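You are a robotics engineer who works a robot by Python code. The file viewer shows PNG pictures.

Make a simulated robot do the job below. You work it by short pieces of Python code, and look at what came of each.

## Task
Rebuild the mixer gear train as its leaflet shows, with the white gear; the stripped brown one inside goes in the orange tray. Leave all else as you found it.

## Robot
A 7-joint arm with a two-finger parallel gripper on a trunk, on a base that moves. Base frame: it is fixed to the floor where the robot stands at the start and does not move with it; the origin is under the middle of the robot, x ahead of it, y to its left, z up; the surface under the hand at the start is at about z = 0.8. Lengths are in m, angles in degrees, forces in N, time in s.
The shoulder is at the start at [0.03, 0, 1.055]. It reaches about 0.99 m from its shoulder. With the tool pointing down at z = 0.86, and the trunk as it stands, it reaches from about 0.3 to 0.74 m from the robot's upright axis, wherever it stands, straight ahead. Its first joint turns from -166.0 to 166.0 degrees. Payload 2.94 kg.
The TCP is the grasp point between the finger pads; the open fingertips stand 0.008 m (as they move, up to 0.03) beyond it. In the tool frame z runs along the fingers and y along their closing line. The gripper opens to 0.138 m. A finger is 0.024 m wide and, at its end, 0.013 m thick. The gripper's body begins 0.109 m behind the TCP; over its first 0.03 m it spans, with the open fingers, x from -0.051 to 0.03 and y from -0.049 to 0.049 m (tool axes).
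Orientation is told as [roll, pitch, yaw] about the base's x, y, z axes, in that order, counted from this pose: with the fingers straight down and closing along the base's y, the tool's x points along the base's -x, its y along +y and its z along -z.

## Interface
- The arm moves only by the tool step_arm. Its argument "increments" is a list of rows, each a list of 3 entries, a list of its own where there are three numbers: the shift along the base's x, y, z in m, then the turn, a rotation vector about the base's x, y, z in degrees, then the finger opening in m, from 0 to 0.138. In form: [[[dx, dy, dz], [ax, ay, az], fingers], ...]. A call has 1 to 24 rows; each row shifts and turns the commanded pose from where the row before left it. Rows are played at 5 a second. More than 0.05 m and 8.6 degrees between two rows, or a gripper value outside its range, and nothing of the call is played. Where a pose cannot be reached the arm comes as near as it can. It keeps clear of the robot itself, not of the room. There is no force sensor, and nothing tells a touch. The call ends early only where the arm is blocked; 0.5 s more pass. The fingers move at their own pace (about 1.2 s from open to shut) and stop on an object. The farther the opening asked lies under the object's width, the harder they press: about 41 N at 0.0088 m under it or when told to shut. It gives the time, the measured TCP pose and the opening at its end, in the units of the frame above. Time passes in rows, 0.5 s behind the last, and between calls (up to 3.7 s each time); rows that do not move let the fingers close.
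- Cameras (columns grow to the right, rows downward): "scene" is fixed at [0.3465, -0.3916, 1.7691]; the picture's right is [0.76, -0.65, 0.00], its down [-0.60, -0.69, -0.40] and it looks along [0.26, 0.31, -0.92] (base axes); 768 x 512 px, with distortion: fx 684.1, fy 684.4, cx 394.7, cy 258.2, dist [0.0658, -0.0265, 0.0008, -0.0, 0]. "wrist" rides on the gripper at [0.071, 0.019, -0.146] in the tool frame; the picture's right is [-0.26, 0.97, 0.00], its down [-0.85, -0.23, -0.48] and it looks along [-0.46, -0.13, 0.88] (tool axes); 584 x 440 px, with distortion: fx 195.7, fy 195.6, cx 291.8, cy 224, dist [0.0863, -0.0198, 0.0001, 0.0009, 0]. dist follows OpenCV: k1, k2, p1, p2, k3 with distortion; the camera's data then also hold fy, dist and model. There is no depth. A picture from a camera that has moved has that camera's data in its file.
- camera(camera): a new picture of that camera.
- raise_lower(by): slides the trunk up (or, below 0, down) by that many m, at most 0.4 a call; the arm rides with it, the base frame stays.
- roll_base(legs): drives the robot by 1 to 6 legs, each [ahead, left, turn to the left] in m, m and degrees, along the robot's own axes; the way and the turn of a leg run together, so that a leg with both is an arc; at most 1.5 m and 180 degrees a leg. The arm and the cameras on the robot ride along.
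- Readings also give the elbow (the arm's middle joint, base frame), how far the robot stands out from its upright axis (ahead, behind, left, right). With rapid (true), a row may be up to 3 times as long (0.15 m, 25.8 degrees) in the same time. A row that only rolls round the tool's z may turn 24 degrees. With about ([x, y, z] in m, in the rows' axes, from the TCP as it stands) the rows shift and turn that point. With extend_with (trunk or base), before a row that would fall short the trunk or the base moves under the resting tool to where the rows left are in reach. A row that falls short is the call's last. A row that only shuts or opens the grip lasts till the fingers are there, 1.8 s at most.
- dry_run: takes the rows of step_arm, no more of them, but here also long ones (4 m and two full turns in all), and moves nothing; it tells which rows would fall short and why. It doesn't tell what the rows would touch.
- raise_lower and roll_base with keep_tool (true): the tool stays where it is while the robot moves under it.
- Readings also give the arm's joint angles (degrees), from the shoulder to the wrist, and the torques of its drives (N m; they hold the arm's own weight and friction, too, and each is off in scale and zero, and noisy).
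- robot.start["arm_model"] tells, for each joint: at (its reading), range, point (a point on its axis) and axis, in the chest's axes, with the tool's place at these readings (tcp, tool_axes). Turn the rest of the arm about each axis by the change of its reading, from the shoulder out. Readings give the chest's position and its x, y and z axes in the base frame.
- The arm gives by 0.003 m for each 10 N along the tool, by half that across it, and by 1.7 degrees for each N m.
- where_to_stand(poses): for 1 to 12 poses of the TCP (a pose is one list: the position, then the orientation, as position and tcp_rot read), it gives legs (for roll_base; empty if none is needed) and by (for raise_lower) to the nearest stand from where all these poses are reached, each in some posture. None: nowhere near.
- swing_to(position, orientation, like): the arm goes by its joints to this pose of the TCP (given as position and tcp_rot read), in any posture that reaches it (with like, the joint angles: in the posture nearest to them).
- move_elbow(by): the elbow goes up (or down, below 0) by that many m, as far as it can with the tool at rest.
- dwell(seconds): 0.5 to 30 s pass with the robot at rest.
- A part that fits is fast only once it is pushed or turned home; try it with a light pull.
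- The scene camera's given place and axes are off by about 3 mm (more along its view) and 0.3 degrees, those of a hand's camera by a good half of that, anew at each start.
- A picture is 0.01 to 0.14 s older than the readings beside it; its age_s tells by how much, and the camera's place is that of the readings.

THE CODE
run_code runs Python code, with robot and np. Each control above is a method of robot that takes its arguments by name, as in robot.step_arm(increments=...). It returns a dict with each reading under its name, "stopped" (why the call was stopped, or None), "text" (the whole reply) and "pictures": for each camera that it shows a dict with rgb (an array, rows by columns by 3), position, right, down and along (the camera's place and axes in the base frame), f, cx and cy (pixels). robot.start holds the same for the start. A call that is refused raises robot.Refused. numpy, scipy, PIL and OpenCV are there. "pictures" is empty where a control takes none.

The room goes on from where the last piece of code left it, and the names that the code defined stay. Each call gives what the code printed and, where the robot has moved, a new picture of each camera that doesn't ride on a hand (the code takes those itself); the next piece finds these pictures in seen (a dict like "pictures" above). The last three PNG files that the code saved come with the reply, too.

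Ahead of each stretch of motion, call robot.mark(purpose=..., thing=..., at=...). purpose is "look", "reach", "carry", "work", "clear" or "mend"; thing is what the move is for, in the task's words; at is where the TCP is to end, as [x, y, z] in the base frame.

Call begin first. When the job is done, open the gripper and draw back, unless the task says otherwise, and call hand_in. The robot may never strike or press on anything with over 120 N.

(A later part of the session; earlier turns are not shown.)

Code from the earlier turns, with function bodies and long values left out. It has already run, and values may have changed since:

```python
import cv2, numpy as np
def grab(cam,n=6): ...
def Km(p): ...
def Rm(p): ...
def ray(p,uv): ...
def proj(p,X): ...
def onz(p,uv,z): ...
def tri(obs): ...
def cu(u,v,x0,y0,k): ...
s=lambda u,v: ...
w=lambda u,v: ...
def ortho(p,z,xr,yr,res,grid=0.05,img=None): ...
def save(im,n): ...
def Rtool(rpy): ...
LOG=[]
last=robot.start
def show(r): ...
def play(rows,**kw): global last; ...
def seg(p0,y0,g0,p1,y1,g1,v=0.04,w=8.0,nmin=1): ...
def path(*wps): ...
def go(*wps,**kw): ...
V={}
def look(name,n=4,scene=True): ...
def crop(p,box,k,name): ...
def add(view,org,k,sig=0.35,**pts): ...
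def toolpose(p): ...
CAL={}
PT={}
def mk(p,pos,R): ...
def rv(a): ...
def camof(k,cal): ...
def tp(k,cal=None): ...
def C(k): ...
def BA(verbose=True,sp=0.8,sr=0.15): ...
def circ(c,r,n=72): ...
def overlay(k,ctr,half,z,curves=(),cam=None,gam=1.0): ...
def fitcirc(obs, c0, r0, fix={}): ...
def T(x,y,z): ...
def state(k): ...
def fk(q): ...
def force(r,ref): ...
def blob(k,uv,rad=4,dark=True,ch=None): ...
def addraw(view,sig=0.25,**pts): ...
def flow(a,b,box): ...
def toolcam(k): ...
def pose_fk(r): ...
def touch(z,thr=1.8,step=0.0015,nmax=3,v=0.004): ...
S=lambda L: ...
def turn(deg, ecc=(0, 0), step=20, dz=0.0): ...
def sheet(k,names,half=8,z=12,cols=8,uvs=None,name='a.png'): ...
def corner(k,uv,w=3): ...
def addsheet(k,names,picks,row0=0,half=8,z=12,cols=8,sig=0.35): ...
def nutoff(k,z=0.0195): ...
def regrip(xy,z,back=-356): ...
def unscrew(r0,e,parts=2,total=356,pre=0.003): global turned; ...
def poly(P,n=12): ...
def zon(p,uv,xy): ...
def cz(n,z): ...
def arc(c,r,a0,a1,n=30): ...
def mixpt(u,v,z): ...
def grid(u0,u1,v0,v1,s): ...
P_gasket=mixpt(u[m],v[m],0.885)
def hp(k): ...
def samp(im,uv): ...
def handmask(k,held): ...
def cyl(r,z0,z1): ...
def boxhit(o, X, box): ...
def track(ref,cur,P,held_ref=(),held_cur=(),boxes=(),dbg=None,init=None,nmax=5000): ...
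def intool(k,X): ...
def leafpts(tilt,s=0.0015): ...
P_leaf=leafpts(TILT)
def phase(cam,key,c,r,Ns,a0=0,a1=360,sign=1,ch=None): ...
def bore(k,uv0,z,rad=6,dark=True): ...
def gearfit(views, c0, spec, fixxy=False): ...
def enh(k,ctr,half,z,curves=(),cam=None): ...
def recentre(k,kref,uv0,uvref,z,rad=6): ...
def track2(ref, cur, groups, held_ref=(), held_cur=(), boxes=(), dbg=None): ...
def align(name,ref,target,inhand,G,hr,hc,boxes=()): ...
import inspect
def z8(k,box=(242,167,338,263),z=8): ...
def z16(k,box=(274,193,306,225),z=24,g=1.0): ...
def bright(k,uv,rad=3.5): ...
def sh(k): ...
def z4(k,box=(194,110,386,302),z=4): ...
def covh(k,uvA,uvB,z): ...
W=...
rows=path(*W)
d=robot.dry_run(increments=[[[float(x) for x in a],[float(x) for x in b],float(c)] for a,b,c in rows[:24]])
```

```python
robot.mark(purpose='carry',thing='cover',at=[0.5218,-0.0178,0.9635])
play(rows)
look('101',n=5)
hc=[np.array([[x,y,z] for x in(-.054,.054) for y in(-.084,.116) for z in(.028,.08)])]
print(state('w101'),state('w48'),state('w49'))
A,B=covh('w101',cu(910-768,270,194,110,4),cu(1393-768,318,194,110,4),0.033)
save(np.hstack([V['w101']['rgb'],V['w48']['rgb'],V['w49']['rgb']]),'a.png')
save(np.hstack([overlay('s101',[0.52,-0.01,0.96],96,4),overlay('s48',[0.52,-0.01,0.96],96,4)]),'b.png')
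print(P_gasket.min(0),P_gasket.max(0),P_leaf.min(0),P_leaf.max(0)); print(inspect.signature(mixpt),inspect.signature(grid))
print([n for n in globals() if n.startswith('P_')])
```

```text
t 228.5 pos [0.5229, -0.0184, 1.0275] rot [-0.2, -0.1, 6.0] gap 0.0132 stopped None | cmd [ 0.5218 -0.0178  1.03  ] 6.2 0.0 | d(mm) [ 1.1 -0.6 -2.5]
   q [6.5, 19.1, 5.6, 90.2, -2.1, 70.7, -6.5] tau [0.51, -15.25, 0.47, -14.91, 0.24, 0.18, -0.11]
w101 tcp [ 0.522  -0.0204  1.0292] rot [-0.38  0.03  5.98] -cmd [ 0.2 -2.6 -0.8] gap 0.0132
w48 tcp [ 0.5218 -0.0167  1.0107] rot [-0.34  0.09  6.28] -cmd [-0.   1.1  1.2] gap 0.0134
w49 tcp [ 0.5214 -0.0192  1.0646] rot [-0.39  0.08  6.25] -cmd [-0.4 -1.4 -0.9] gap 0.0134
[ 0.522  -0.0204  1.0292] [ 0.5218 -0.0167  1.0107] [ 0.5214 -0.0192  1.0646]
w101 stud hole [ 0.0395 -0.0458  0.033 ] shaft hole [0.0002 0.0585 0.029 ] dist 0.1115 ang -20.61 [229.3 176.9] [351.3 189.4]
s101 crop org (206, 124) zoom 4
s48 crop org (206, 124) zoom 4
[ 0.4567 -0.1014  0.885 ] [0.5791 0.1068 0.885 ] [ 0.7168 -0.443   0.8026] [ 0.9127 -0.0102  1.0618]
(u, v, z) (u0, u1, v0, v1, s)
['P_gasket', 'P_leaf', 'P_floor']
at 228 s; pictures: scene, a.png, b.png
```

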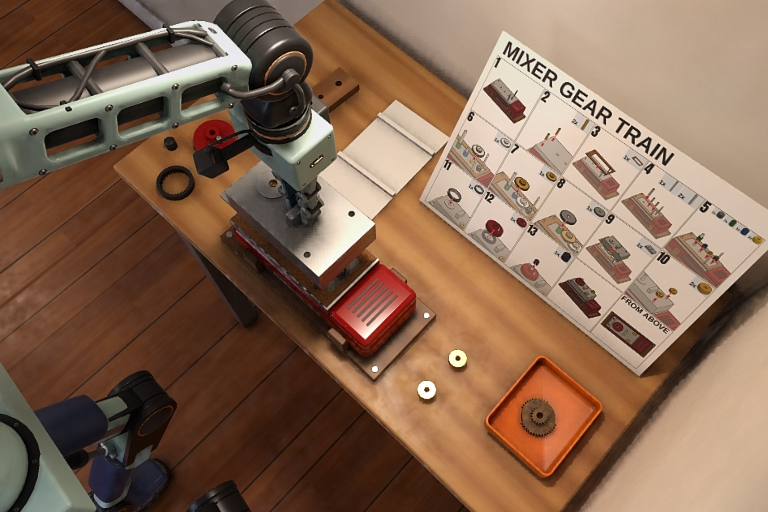

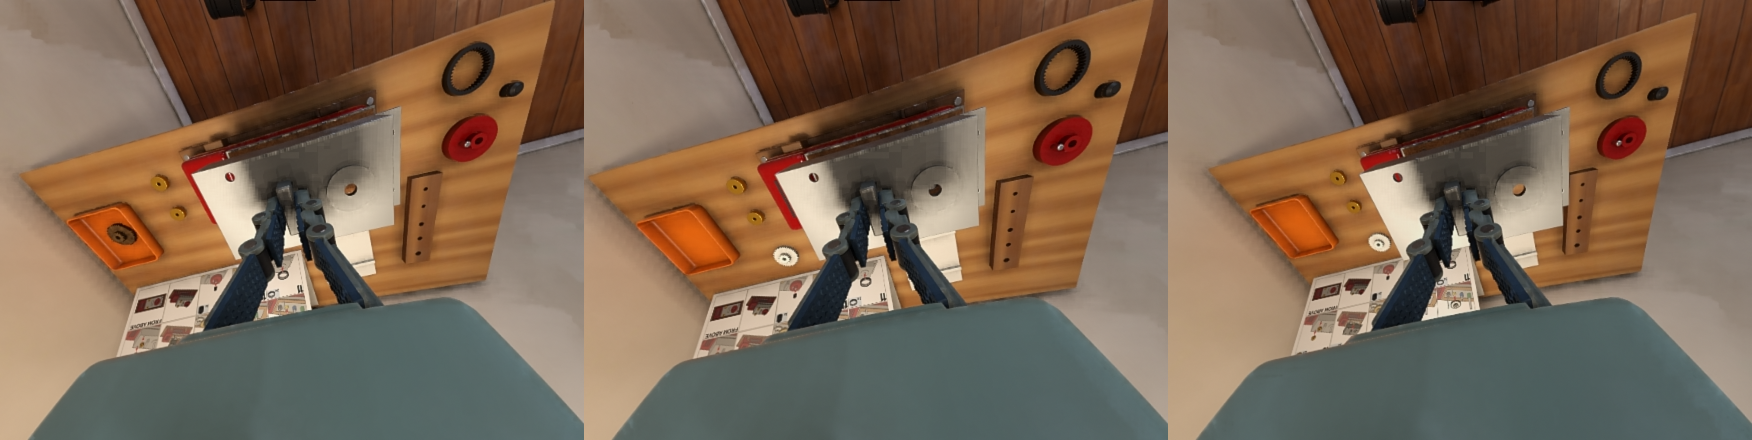

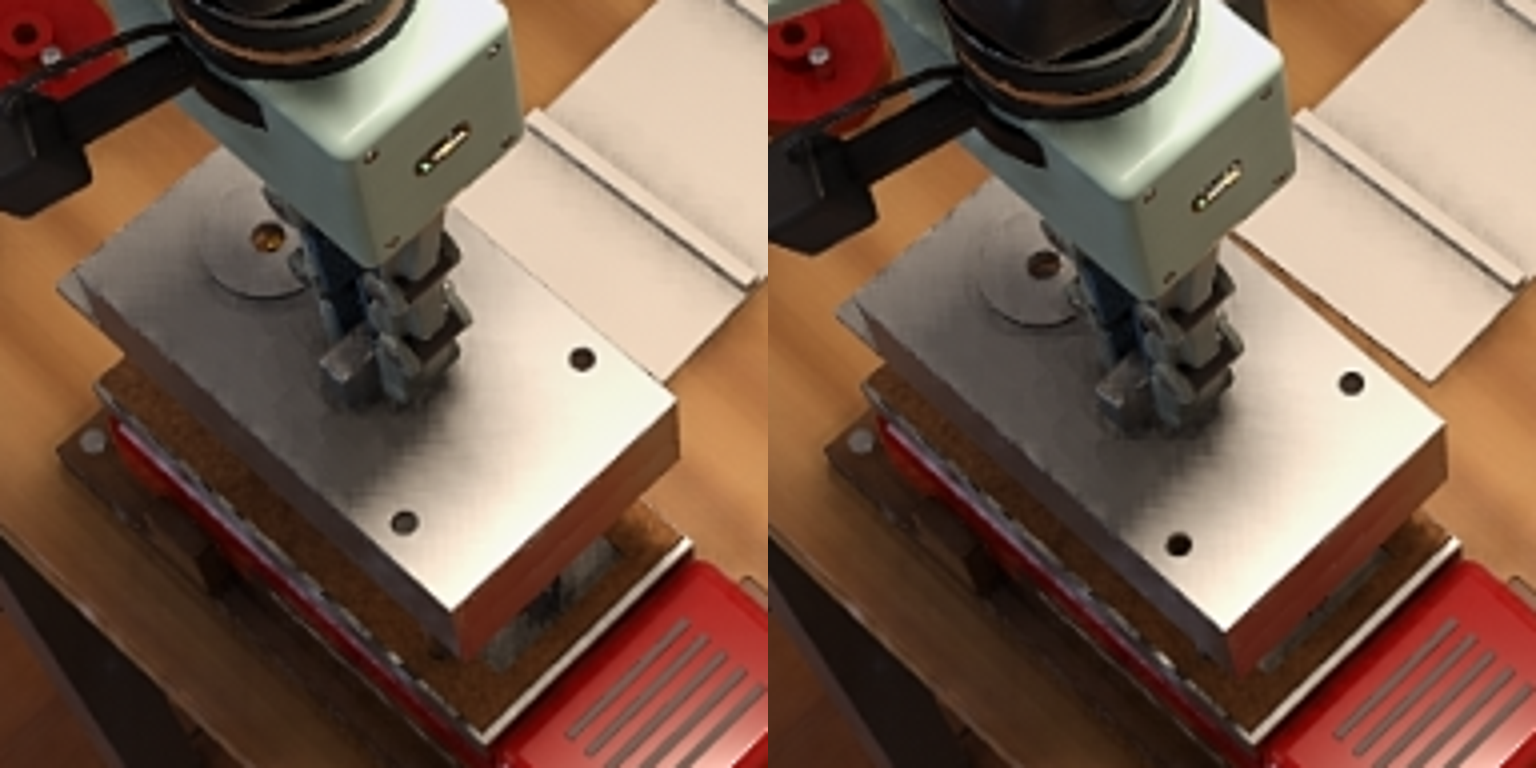

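```python
def disk(c,r0,r1,z,s=0.0012):
    xx,yy=np.meshgrid(np.arange(-r1,r1,s),np.arange(-r1,r1,s)); rr=np.hypot(xx,yy); m=(rr>=r0)&(rr<=r1)
    return np.c_[xx[m]+c[0],yy[m]+c[1],np.full(m.sum(),z)]
Ph=np.vstack([disk(PT[h],0,0.010,0.815,0.001) for h in ('h1','h2','h3','h4','h5')])
Pscr=np.vstack([disk(PT[h],0,0.008,0.8148,0.001) for h in ('scrNL','scrNR','scrFR','scrFL')])
xx,yy=np.meshgrid(np.arange(0.37,0.90,0.002),np.arange(-0.50,0.36,0.002)); Pt=np.c_[xx.ravel(),yy.ravel(),np.full(xx.size,0.799)]
def clear_table(Pt,m=0.03):
    ok=np.ones(len(Pt),bool)
    for c,r in (((0.44,0.25),0.03),((0.535,0.275),0.04),((0.476,0.316),0.012),((0.52,-0.265),0.013),((0.585,-0.26),0.013),((0.685,-0.24),0.03),((0.445,0.178),0.028),((0.528,0.172),0.028)):
        ok&=np.hypot(Pt[:,0]-c[0],Pt[:,1]-c[1])>r+m*0.6
    for x0,x1,y0,y1 in ((0.43,0.61,-0.21,0.14),(0.53,0.70,-0.48,-0.30),(0.58,0.79,0.19,0.25),(0.61,0.84,-0.01,0.15),(0.71,1.0,-0.5,0.0)):
        ok&=~((Pt[:,0]>x0-m)&(Pt[:,0]<x1+m)&(Pt[:,1]>y0-m)&(Pt[:,1]<y1+m))
    return Pt[ok]
Ptab=clear_table(Pt); Ptab=Ptab[Ptab[:,0]>0.3822+(0.3466-Ptab[:,1])*0.10+0.012]
GC=[(P_leaf,1500),(Ph,1000),(Pscr,300),(P_gasket,500)]
for k in ('w47','w46','w45','w44'): pass
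CAL.pop('w101',None); track2('w48','w101',GC,hc,hc,dbg='a.png'); state('w101')
for k,kr in (('w47','w48'),('w46','w47'),('w45','w46'),('w44','w45'),('w49','w48')):
    CAL.pop(k,None); track2(kr,k,GC,hc,hc); state(k)
def covs(k,z):
    o=[]
    for X in ([0.4863,-0.0663,z],[0.5639,-0.0581,z],[0.514,0.0403,z+0.004]):
        uv=blob(k,proj(C(k),np.array(X))[0],4.2); o.append(onz(C(k),uv,X[2]))
    o=np.array(o); print(k,((o[:,:2]-[[0.4863,-0.0663],[0.5639,-0.0581],[0.514,0.0403]])*1000).round(1).tolist()); return o
for k,dz in (('44',0.0315),('45',0.0315),('46',0.0315),('47',0.0315),('48',0.0315),('49',0.0315),('101',0.0328)):
    covs('s'+k,tp('w'+k)[0][2]-dz)
```

```text
track w48 -> w101 n 2800 ncc 0.989 d [-0.31  2.24  1.14  0.04 -0.08  0.02]
w101 tcp [ 0.5217 -0.0181  1.0303] rot [-0.34 -0.06  6.  ] -cmd [-0.1 -0.3  0.3] gap 0.0132
track w48 -> w47 n 2800 ncc 0.99 d [-0.35  0.14  1.58  0.11  0.04  0.03]
w47 tcp [ 0.5213 -0.017   0.9997] rot [-0.33  0.07  6.3 ] -cmd [-0.5  0.8  1.2] gap 0.0134
track w47 -> w46 n 2800 ncc 0.99 d [ 0.01 -0.9   0.82  0.05 -0.    0.04]
w46 tcp [ 0.5211 -0.0175  0.98  ] rot [-0.31  0.1   6.3 ] -cmd [-0.7  0.3 -0.5] gap 0.0134
track w46 -> w45 n 2800 ncc 0.992 d [ 0.1   0.55  0.06  0.09 -0.04  0.02]
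w45 tcp [ 0.5203 -0.0176  0.9651] rot [-0.3   0.02  6.29] -cmd [-1.1  1.2 -2.4] gap 0.0134
track w45 -> w44 n 2800 ncc 0.994 d [-0.18  1.23 -0.56 -0.01 -0.04  0.02]
w44 tcp [ 0.5204 -0.0164  0.9611] rot [-0.24 -0.02  6.21] -cmd [-1.   2.4 -1.4] gap 0.0134
track w48 -> w49 n 2082 ncc 0.975 d [0.19 1.19 0.53 0.06 0.02 0.04]
w49 tcp [ 0.5216 -0.018   1.0651] rot [-0.33  0.09  6.29] -cmd [-0.2 -0.2 -0.4] gap 0.0134
s44 [[-0.3, 0.3], [-0.2, -0.0], [-1.4, -0.7]]
s45 [[0.0, -1.4], [-0.3, -1.3], [-1.4, -1.3]]
s46 [[0.4, -1.2], [0.5, -0.7], [-2.1, -1.9]]
s47 [[0.2, -0.6], [0.1, -0.5], [5.0, 1.4]]
s48 [[0.5, -1.2], [0.2, -0.9], [-0.1, -2.0]]
s49 [[0.7, -1.7], [0.6, -1.7], [2.4, -0.0]]
s101 [[0.3, -1.4], [0.3, -1.8], [1.0, -2.2]]
at 228 s; pictures: a.png
```

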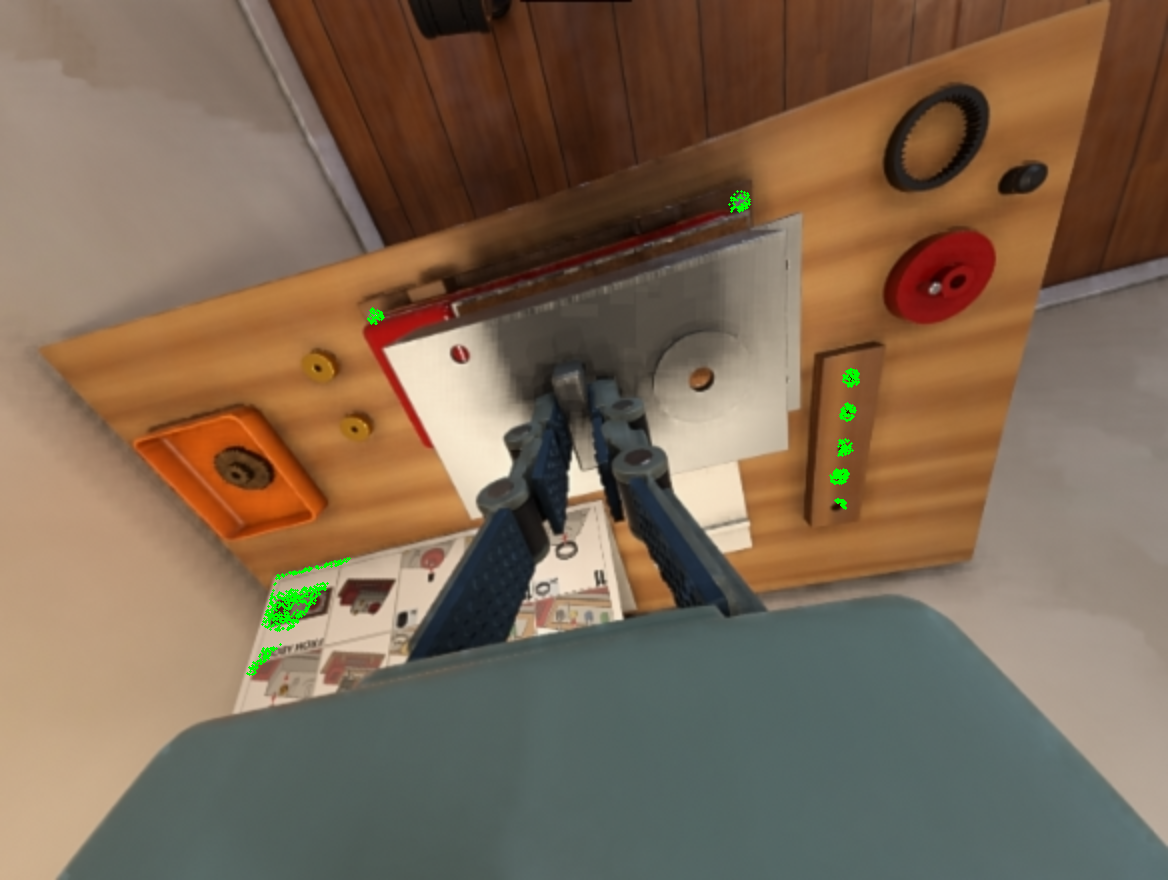

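```python
ra=last
r=go(dict(p=[0.5212,-0.0168,1.0115],yaw=6.4,v=0.006)); force(r,ra)
look('102',n=5); track2('w48','w102',GC,hc,hc); state('w102'); covs('s102',tp('w102')[0][2]-0.0328)
hb=(326,165,374,213)
save(np.hstack([z8('w102',hb,10),z8('w48',hb,10),z8('w47',hb,10)]),'a.png')
save(np.hstack([overlay('s102',[0.52,-0.01,0.96],96,4),overlay('s48',[0.52,-0.01,0.96],96,4)]),'b.png')
```

```text
t 229.7 pos [0.5197, -0.0172, 1.0126] rot [-0.2, 0.0, 6.5] gap 0.0132 stopped None | cmd [ 0.5212 -0.0168  1.0115] 6.4 0.0 | d(mm) [-1.5 -0.4  1.1]
   q [6.3, 19.6, 5.6, 92.3, -2.3, 68.0, -6.6] tau [0.27, -14.93, 0.89, -14.52, 0.2, 0.07, -0.07]
   force by hand on thing ~ [-0.   0.6 -0.8] tau7 0.04
track w48 -> w102 n 2800 ncc 0.993 d [ 0.49  0.54  0.32 -0.   -0.04 -0.04]
w102 tcp [ 0.5201 -0.017   1.0127] rot [-0.45 -0.05  6.5 ] -cmd [-1.1 -0.2  1.2] gap 0.0132
s102 [[-0.2, -0.5], [-0.7, -0.3], [-1.4, -1.8]]
s102 crop org (206, 124) zoom 4
s48 crop org (206, 124) zoom 4
at 230 s; pictures: scene, a.png, b.png
```

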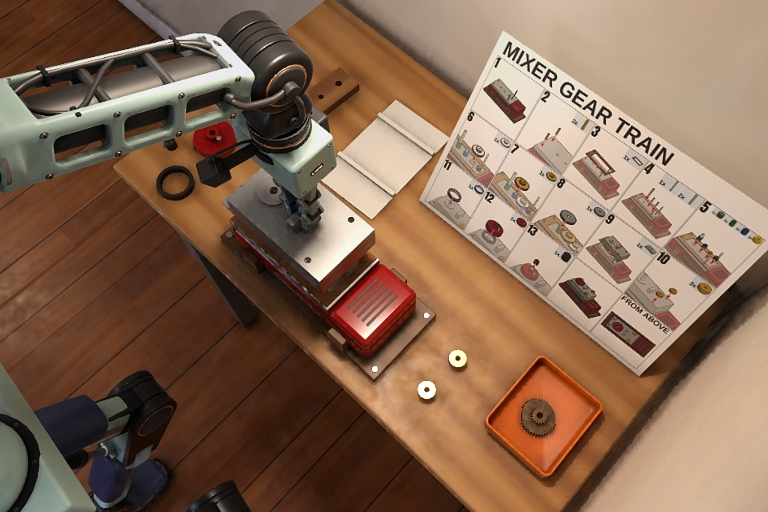

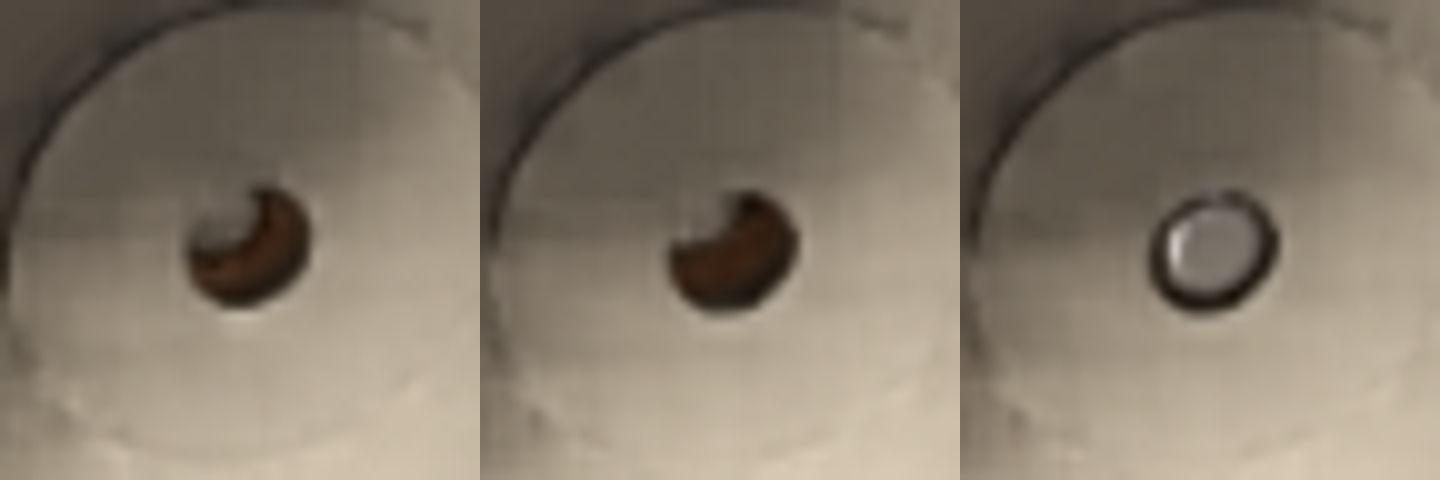

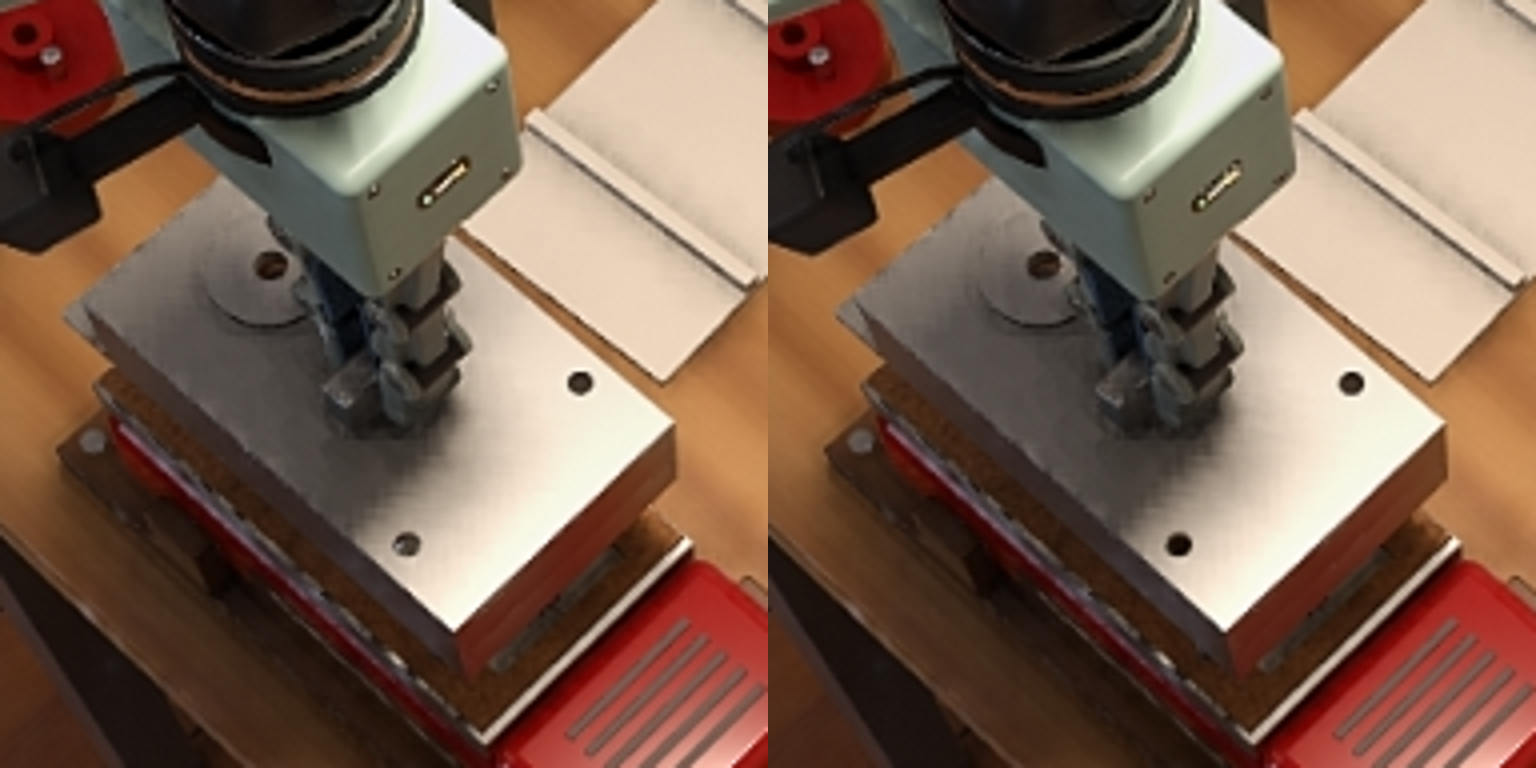

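```python
ra=last
r=go(dict(p=[0.5217,-0.0168,1.0055],yaw=6.25,v=0.003)); F=force(r,ra)
if F[2]>-3:
    r=go(dict(d=[0,0,-0.005],v=0.003)); F=force(r,ra)
look('103',n=5); track2('w47','w103',GC,hc,hc); state('w103'); covs('s103',tp('w103')[0][2]-0.0328)
save(np.hstack([z8('w103',hb,10),z8('w48',hb,10),z8('w47',hb,10)]),'a.png')
```

```text
t 230.6 pos [0.5201, -0.0163, 1.005] rot [-0.2, 0.0, 6.5] gap 0.0132 stopped None | cmd [ 0.5217 -0.0168  1.0055] 6.25 0.0 | d(mm) [-1.6  0.5 -0.5]
   q [6.2, 19.9, 5.6, 92.9, -2.4, 67.2, -6.5] tau [0.28, -14.94, 0.61, -13.86, 0.13, -0.06, -0.02]
   force by hand on thing ~ [-0.8 -0.3 -0.3] tau7 0.05
t 231.4 pos [0.5211, -0.0196, 1.0006] rot [-0.2, 0.0, 6.5] gap 0.0132 stopped None | cmd [ 0.5217 -0.0168  1.0005] 6.25 0.0 | d(mm) [-0.6 -2.8  0.1]
   q [6.3, 20.2, 5.6, 93.5, -2.4, 66.4, -6.5] tau [0.35, -15.8, 0.42, -13.76, 0.29, -0.05, -0.07]
   force by hand on thing ~ [-1.9 -0.4  1.3] tau7 0.0
track w47 -> w103 n 2800 ncc 0.992 d [ 0.63 -0.13 -0.24  0.02  0.04  0.01]
w103 tcp [ 0.5203 -0.0173  1.0015] rot [-0.42 -0.07  6.51] -cmd [-1.4 -0.5  1. ] gap 0.0132
s103 [[0.1, -0.1], [-0.2, 0.3], [-0.9, 2.5]]
at 231 s; pictures: scene, a.png
```

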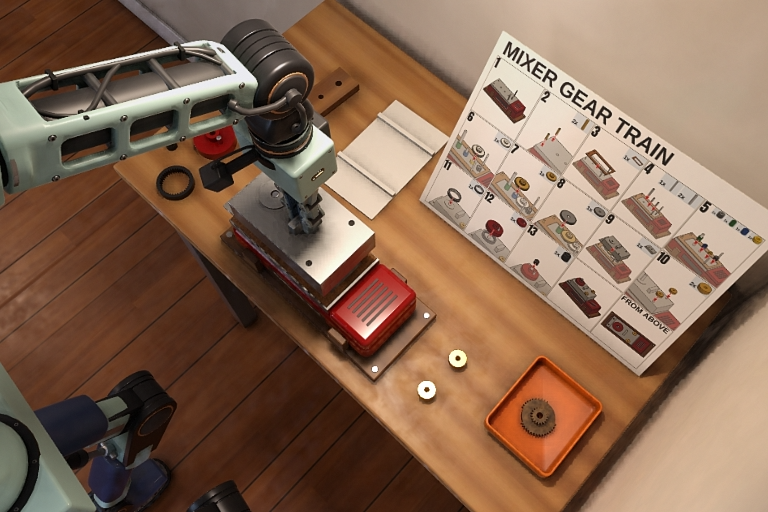

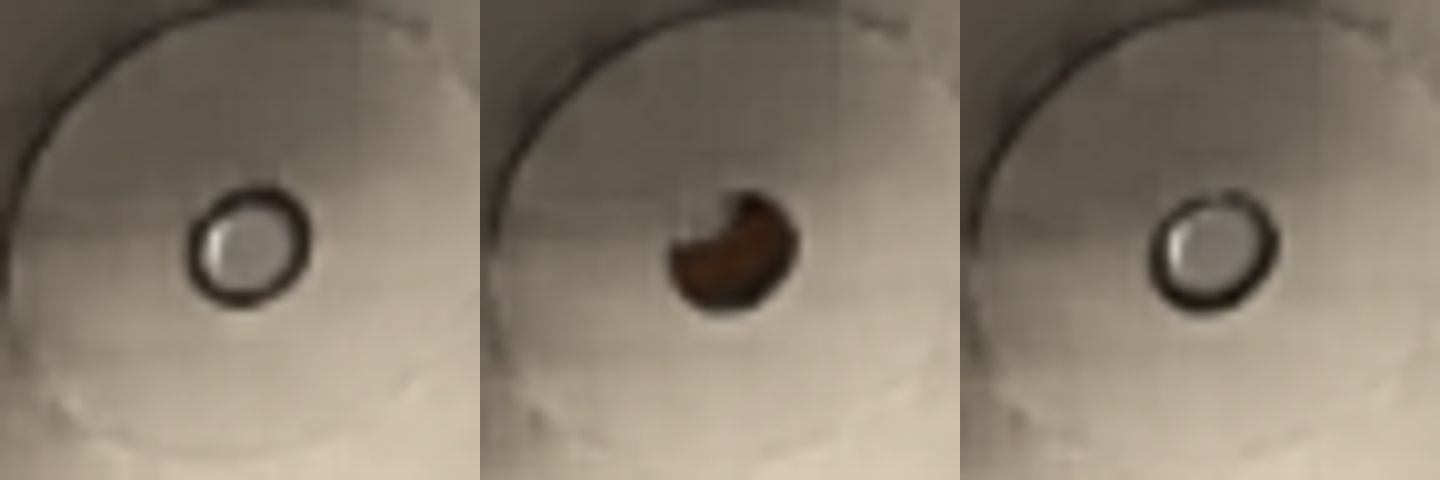

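```python
ra=last
r=go(dict(p=[0.5217,-0.0168,0.9825],yaw=6.15,v=0.006)); F=force(r,ra)
look('104',n=5); track2('w46','w104',GC,hc,hc); state('w104'); covs('s104',tp('w104')[0][2]-0.0328)
hs=(213,161,245,193)
save(np.vstack([np.hstack([z8(k,hb,10) for k in('w104','w46','w45')]),np.hstack([z8(k,hs,15) for k in('w104','w46','w45')])]),'a.png')
save(np.hstack([overlay('s104',[0.52,-0.01,0.94],96,4),overlay('s46',[0.52,-0.01,0.94],96,4)]),'b.png')
```

```text
t 232.4 pos [0.5196, -0.0179, 0.9815] rot [0.0, 0.2, 6.1] gap 0.0132 stopped None | cmd [ 0.5217 -0.0168  0.9825] 6.15 0.0 | d(mm) [-2.1 -1.1 -1. ]
   q [6.3, 21.2, 5.5, 95.0, -2.2, 64.0, -6.4] tau [-0.12, -15.1, 0.59, -13.55, -0.02, 0.34, -0.15]
   force by hand on thing ~ [-0.2  0.5 -1.1] tau7 -0.08
track w46 -> w104 n 2800 ncc 0.994 d [ 1.55 -0.01 -0.04  0.04 -0.02 -0.01]
w104 tcp [ 0.52   -0.0164  0.9833] rot [-0.14  0.13  6.16] -cmd [-1.7  0.4  0.8] gap 0.0132
s104 [[-1.1, 0.7], [-1.0, 0.6], [-2.9, -0.7]]
s104 crop org (208, 130) zoom 4
s46 crop org (208, 130) zoom 4
at 232 s; pictures: scene, a.png, b.png
```

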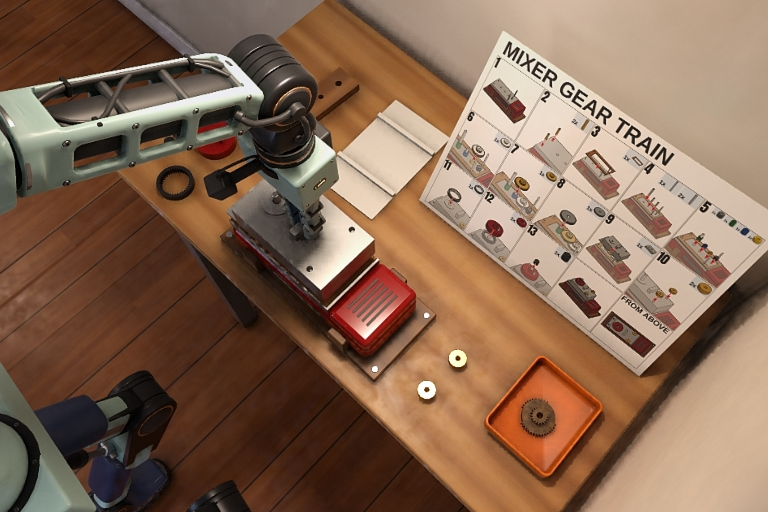

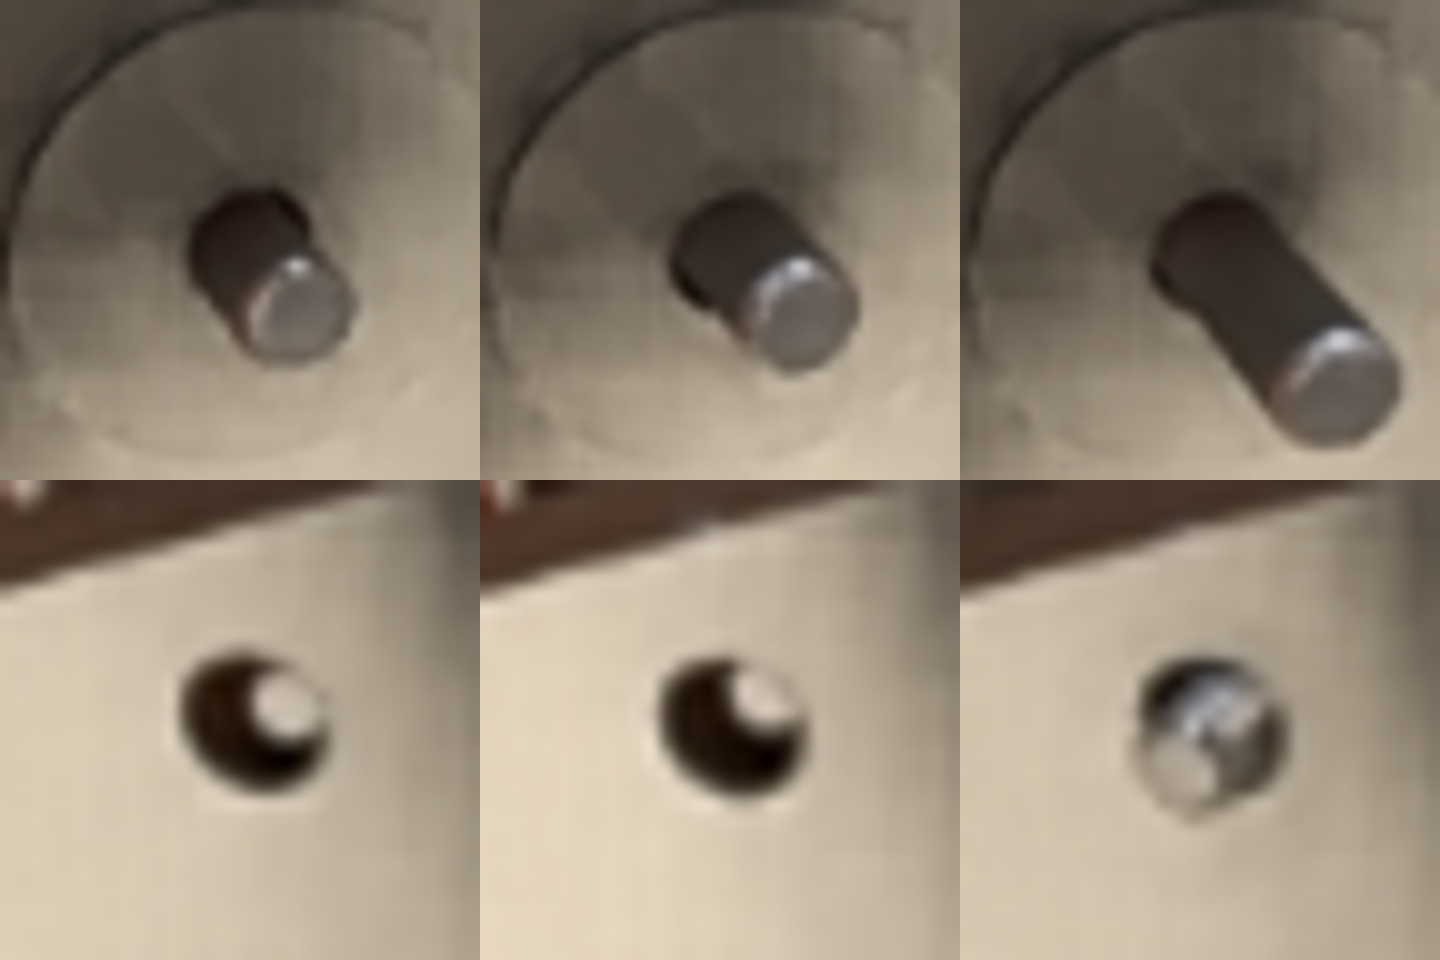

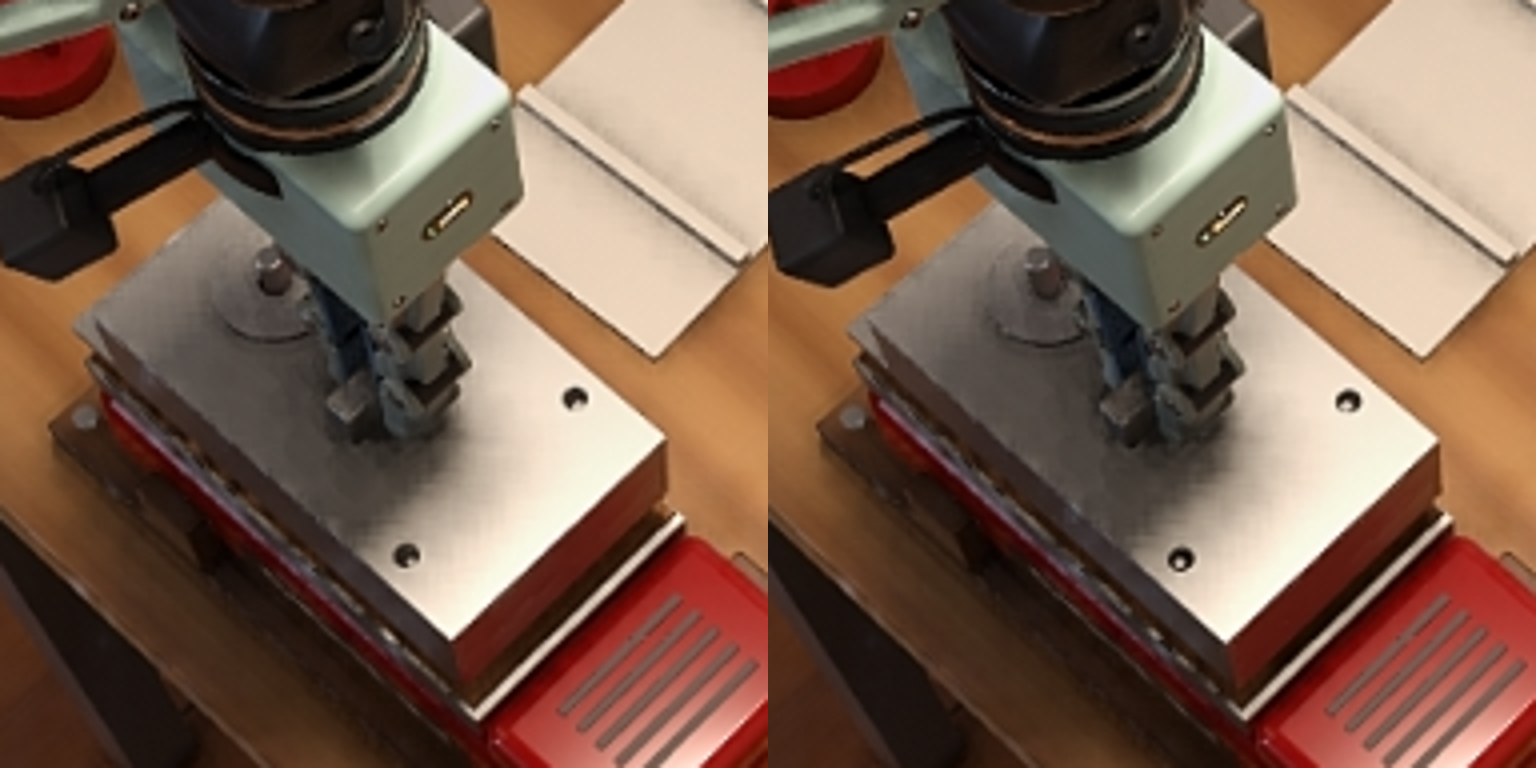

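```python
ra=last
r=go(dict(p=[0.5222,-0.017,0.9745],yaw=6.2,v=0.003)); F=force(r,ra)
if F[2]>-3.5:
    r=go(dict(d=[0,0,-0.006],v=0.003)); F=force(r,ra)
look('105',n=5); track2('w45','w105',GC,hc,hc); state('w105'); covs('s105',tp('w105')[0][2]-0.0328)
save(np.vstack([np.hstack([z8(k,hb,10) for k in('w105','w46','w45')]),np.hstack([z8(k,hs,15) for k in('w105','w46','w45')])]),'a.png')
save(np.hstack([overlay('s105',[0.52,-0.01,0.94],96,4),overlay('s45',[0.52,-0.01,0.94],96,4)]),'b.png')
```

```text
t 233.3 pos [0.5224, -0.0177, 0.9732] rot [0.0, 0.1, 6.2] gap 0.0132 stopped None | cmd [ 0.5222 -0.017   0.9745] 6.2 0.0 | d(mm) [ 0.2 -0.7 -1.3]
   q [6.3, 22.0, 5.4, 95.4, -2.3, 62.8, -6.5] tau [0.3, -15.49, 0.59, -14.06, 0.15, 0.09, -0.08]
   force by hand on thing ~ [ 0.8 -0.3  0.6] tau7 0.07
t 234.2 pos [0.5212, -0.0187, 0.9671] rot [0.1, 0.2, 6.2] gap 0.0132 stopped None | cmd [ 0.5222 -0.017   0.9685] 6.2 0.0 | d(mm) [-1.  -1.7 -1.4]
   q [6.4, 22.3, 5.4, 95.9, -2.3, 62.1, -6.6] tau [0.28, -15.17, 0.93, -13.74, 0.04, -0.06, 0.02]
   force by hand on thing ~ [ 0.9 -0.1 -0.2] tau7 0.17
track w45 -> w105 n 2800 ncc 0.991 d [-0.1  -1.13  0.62  0.07 -0.03 -0.08]
w105 tcp [ 0.5211 -0.0176  0.9692] rot [-0.08  0.13  6.31] -cmd [-1.1 -0.6  0.7] gap 0.0132
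s105 [[0.4, -1.4], [0.2, -1.6], [-1.5, -1.4]]
s105 crop org (208, 130) zoom 4
s45 crop org (208, 130) zoom 4
at 234 s; pictures: scene, a.png, b.png
```

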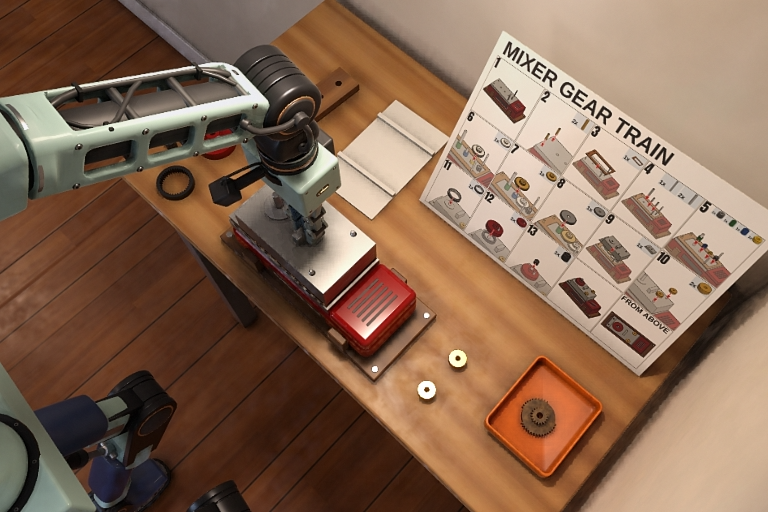

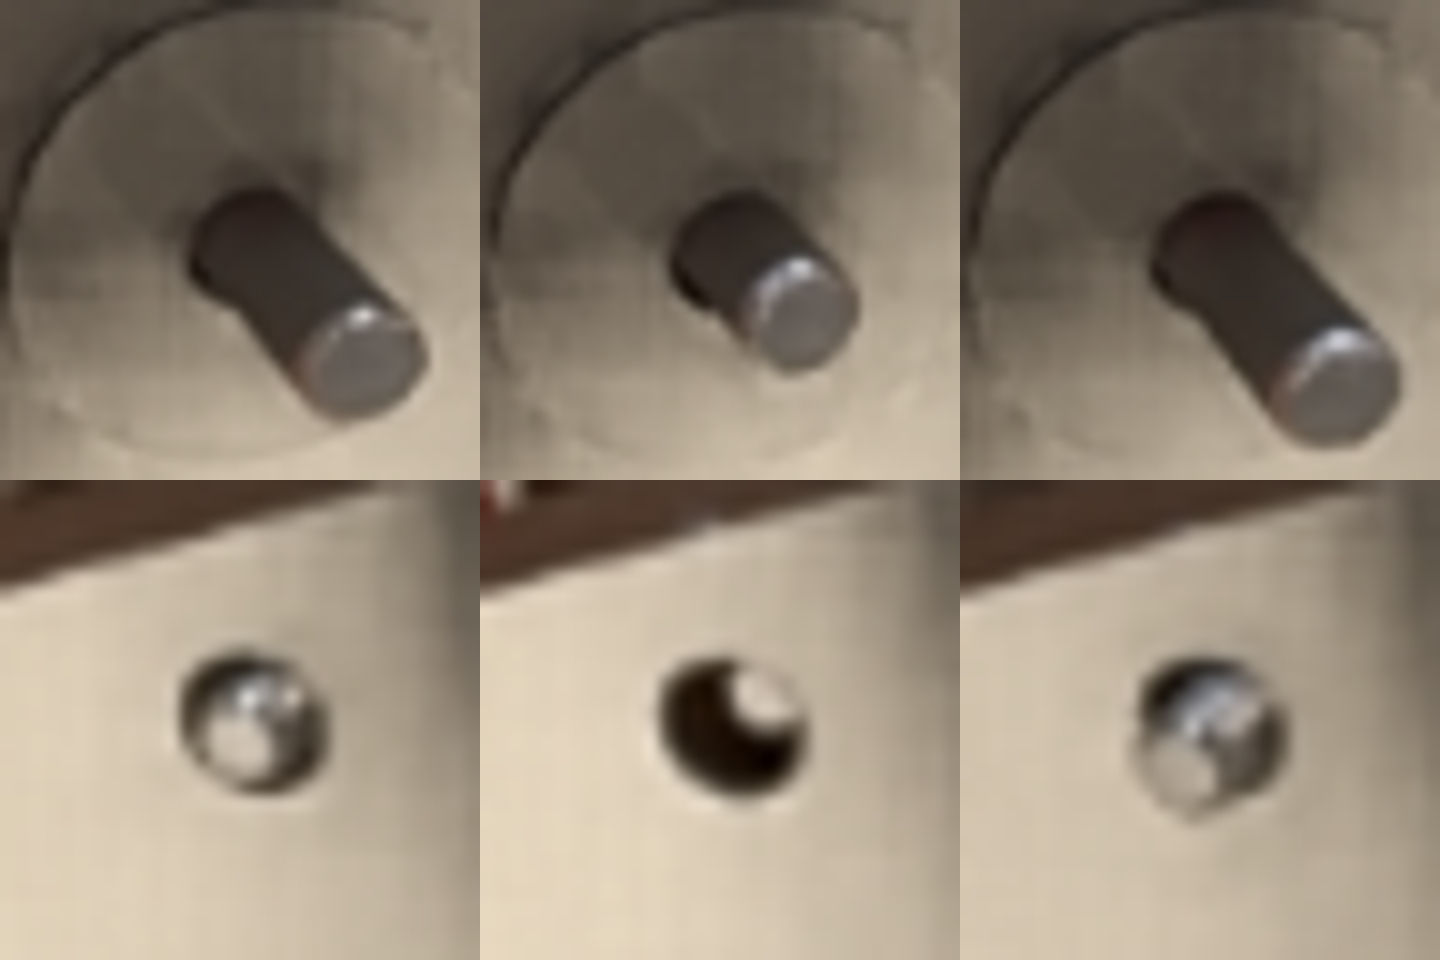

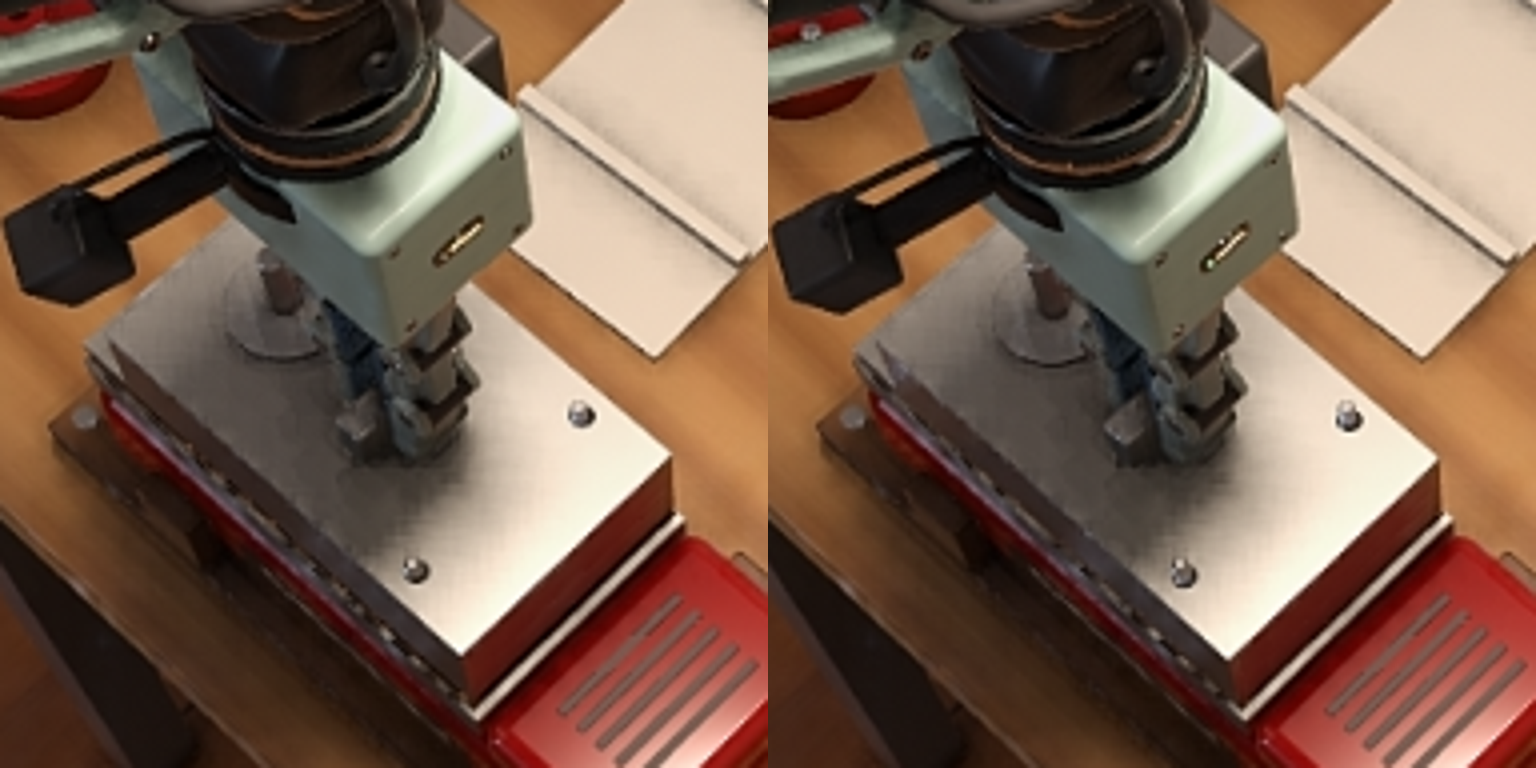

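```python
ra=last
r=go(dict(p=[0.522,-0.0165,0.9605],v=0.003)); F=force(r,ra)
for i in range(3):
    if F[2]<-11: break
    r=go(dict(d=[0,0,-0.002])); F=force(r,ra)
look('106',n=5); track2('w44','w106',GC,hc,hc); state('w106'); covs('s106',tp('w106')[0][2]-0.0328)
save(np.vstack([np.hstack([z8(k,(326,165,390,229),7) for k in('w106','w44')]),np.hstack([z8(k,hs,14) for k in('w106','w44')])]),'a.png')
save(np.hstack([overlay('s106',[0.52,-0.01,0.94],96,4),overlay('s44',[0.52,-0.01,0.94],96,4)]),'b.png')
```

```text
t 235.1 pos [0.5218, -0.0175, 0.9613] rot [0.1, -0.1, 6.3] gap 0.0132 stopped None | cmd [ 0.522  -0.0165  0.9605] 6.2 0.0 | d(mm) [-0.2 -1.   0.8]
   q [6.4, 22.5, 5.4, 96.8, -2.3, 60.6, -6.6] tau [-0.27, -14.43, 1.0, -11.86, 0.28, 0.01, 0.03]
   force by hand on thing ~ [-2.2  0.8 -1.6] tau7 0.01
t 235.5 pos [0.5217, -0.0174, 0.9613] rot [0.1, -0.1, 6.3] gap 0.0132 stopped None | cmd [ 0.522  -0.0165  0.9585] 6.2 0.0 | d(mm) [-0.3 -0.9  2.8]
   q [6.4, 22.5, 5.4, 96.8, -2.3, 60.6, -6.6] tau [-0.32, -11.52, 0.99, -8.8, 0.49, 0.2, 0.06]
   force by hand on thing ~ [-4.3  1.1 -7.6] tau7 0.04
t 235.9 pos [0.5217, -0.0174, 0.9613] rot [0.1, -0.1, 6.3] gap 0.0132 stopped None | cmd [ 0.522  -0.0165  0.9565] 6.2 0.0 | d(mm) [-0.3 -0.9  4.8]
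   q [6.4, 22.5, 5.4, 96.8, -2.3, 60.6, -6.5] tau [-0.45, -10.57, 0.78, -8.25, 0.44, 0.3, 0.01]
   force by hand on thing ~ [-4.3  1.  -9.4] tau7 -0.01
t 236.3 pos [0.5217, -0.0174, 0.9613] rot [0.1, -0.1, 6.3] gap 0.0132 stopped None | cmd [ 0.522  -0.0165  0.9545] 6.2 0.0 | d(mm) [-0.3 -0.9  6.8]
   q [6.4, 22.7, 5.4, 96.7, -2.3, 60.6, -6.5] tau [0.25, -8.89, 0.57, -6.99, 0.32, -0.37, -0.17]
   force by hand on thing ~ [ -3.5   0.1 -13.4] tau7 -0.19
track w44 -> w106 n 2800 ncc 0.994 d [-0.23  1.74  0.7   0.07 -0.19 -0.05]
w106 tcp [ 0.5207 -0.0173  0.9619] rot [-0.1  -0.37  6.31] -cmd [-1.3 -0.8  7.4] gap 0.0132
s106 [[0.5, -1.1], [0.6, -0.8], [-0.9, -1.0]]
s106 crop org (208, 130) zoom 4
s44 crop org (208, 130) zoom 4
at 236 s; pictures: scene, a.png, b.png
```

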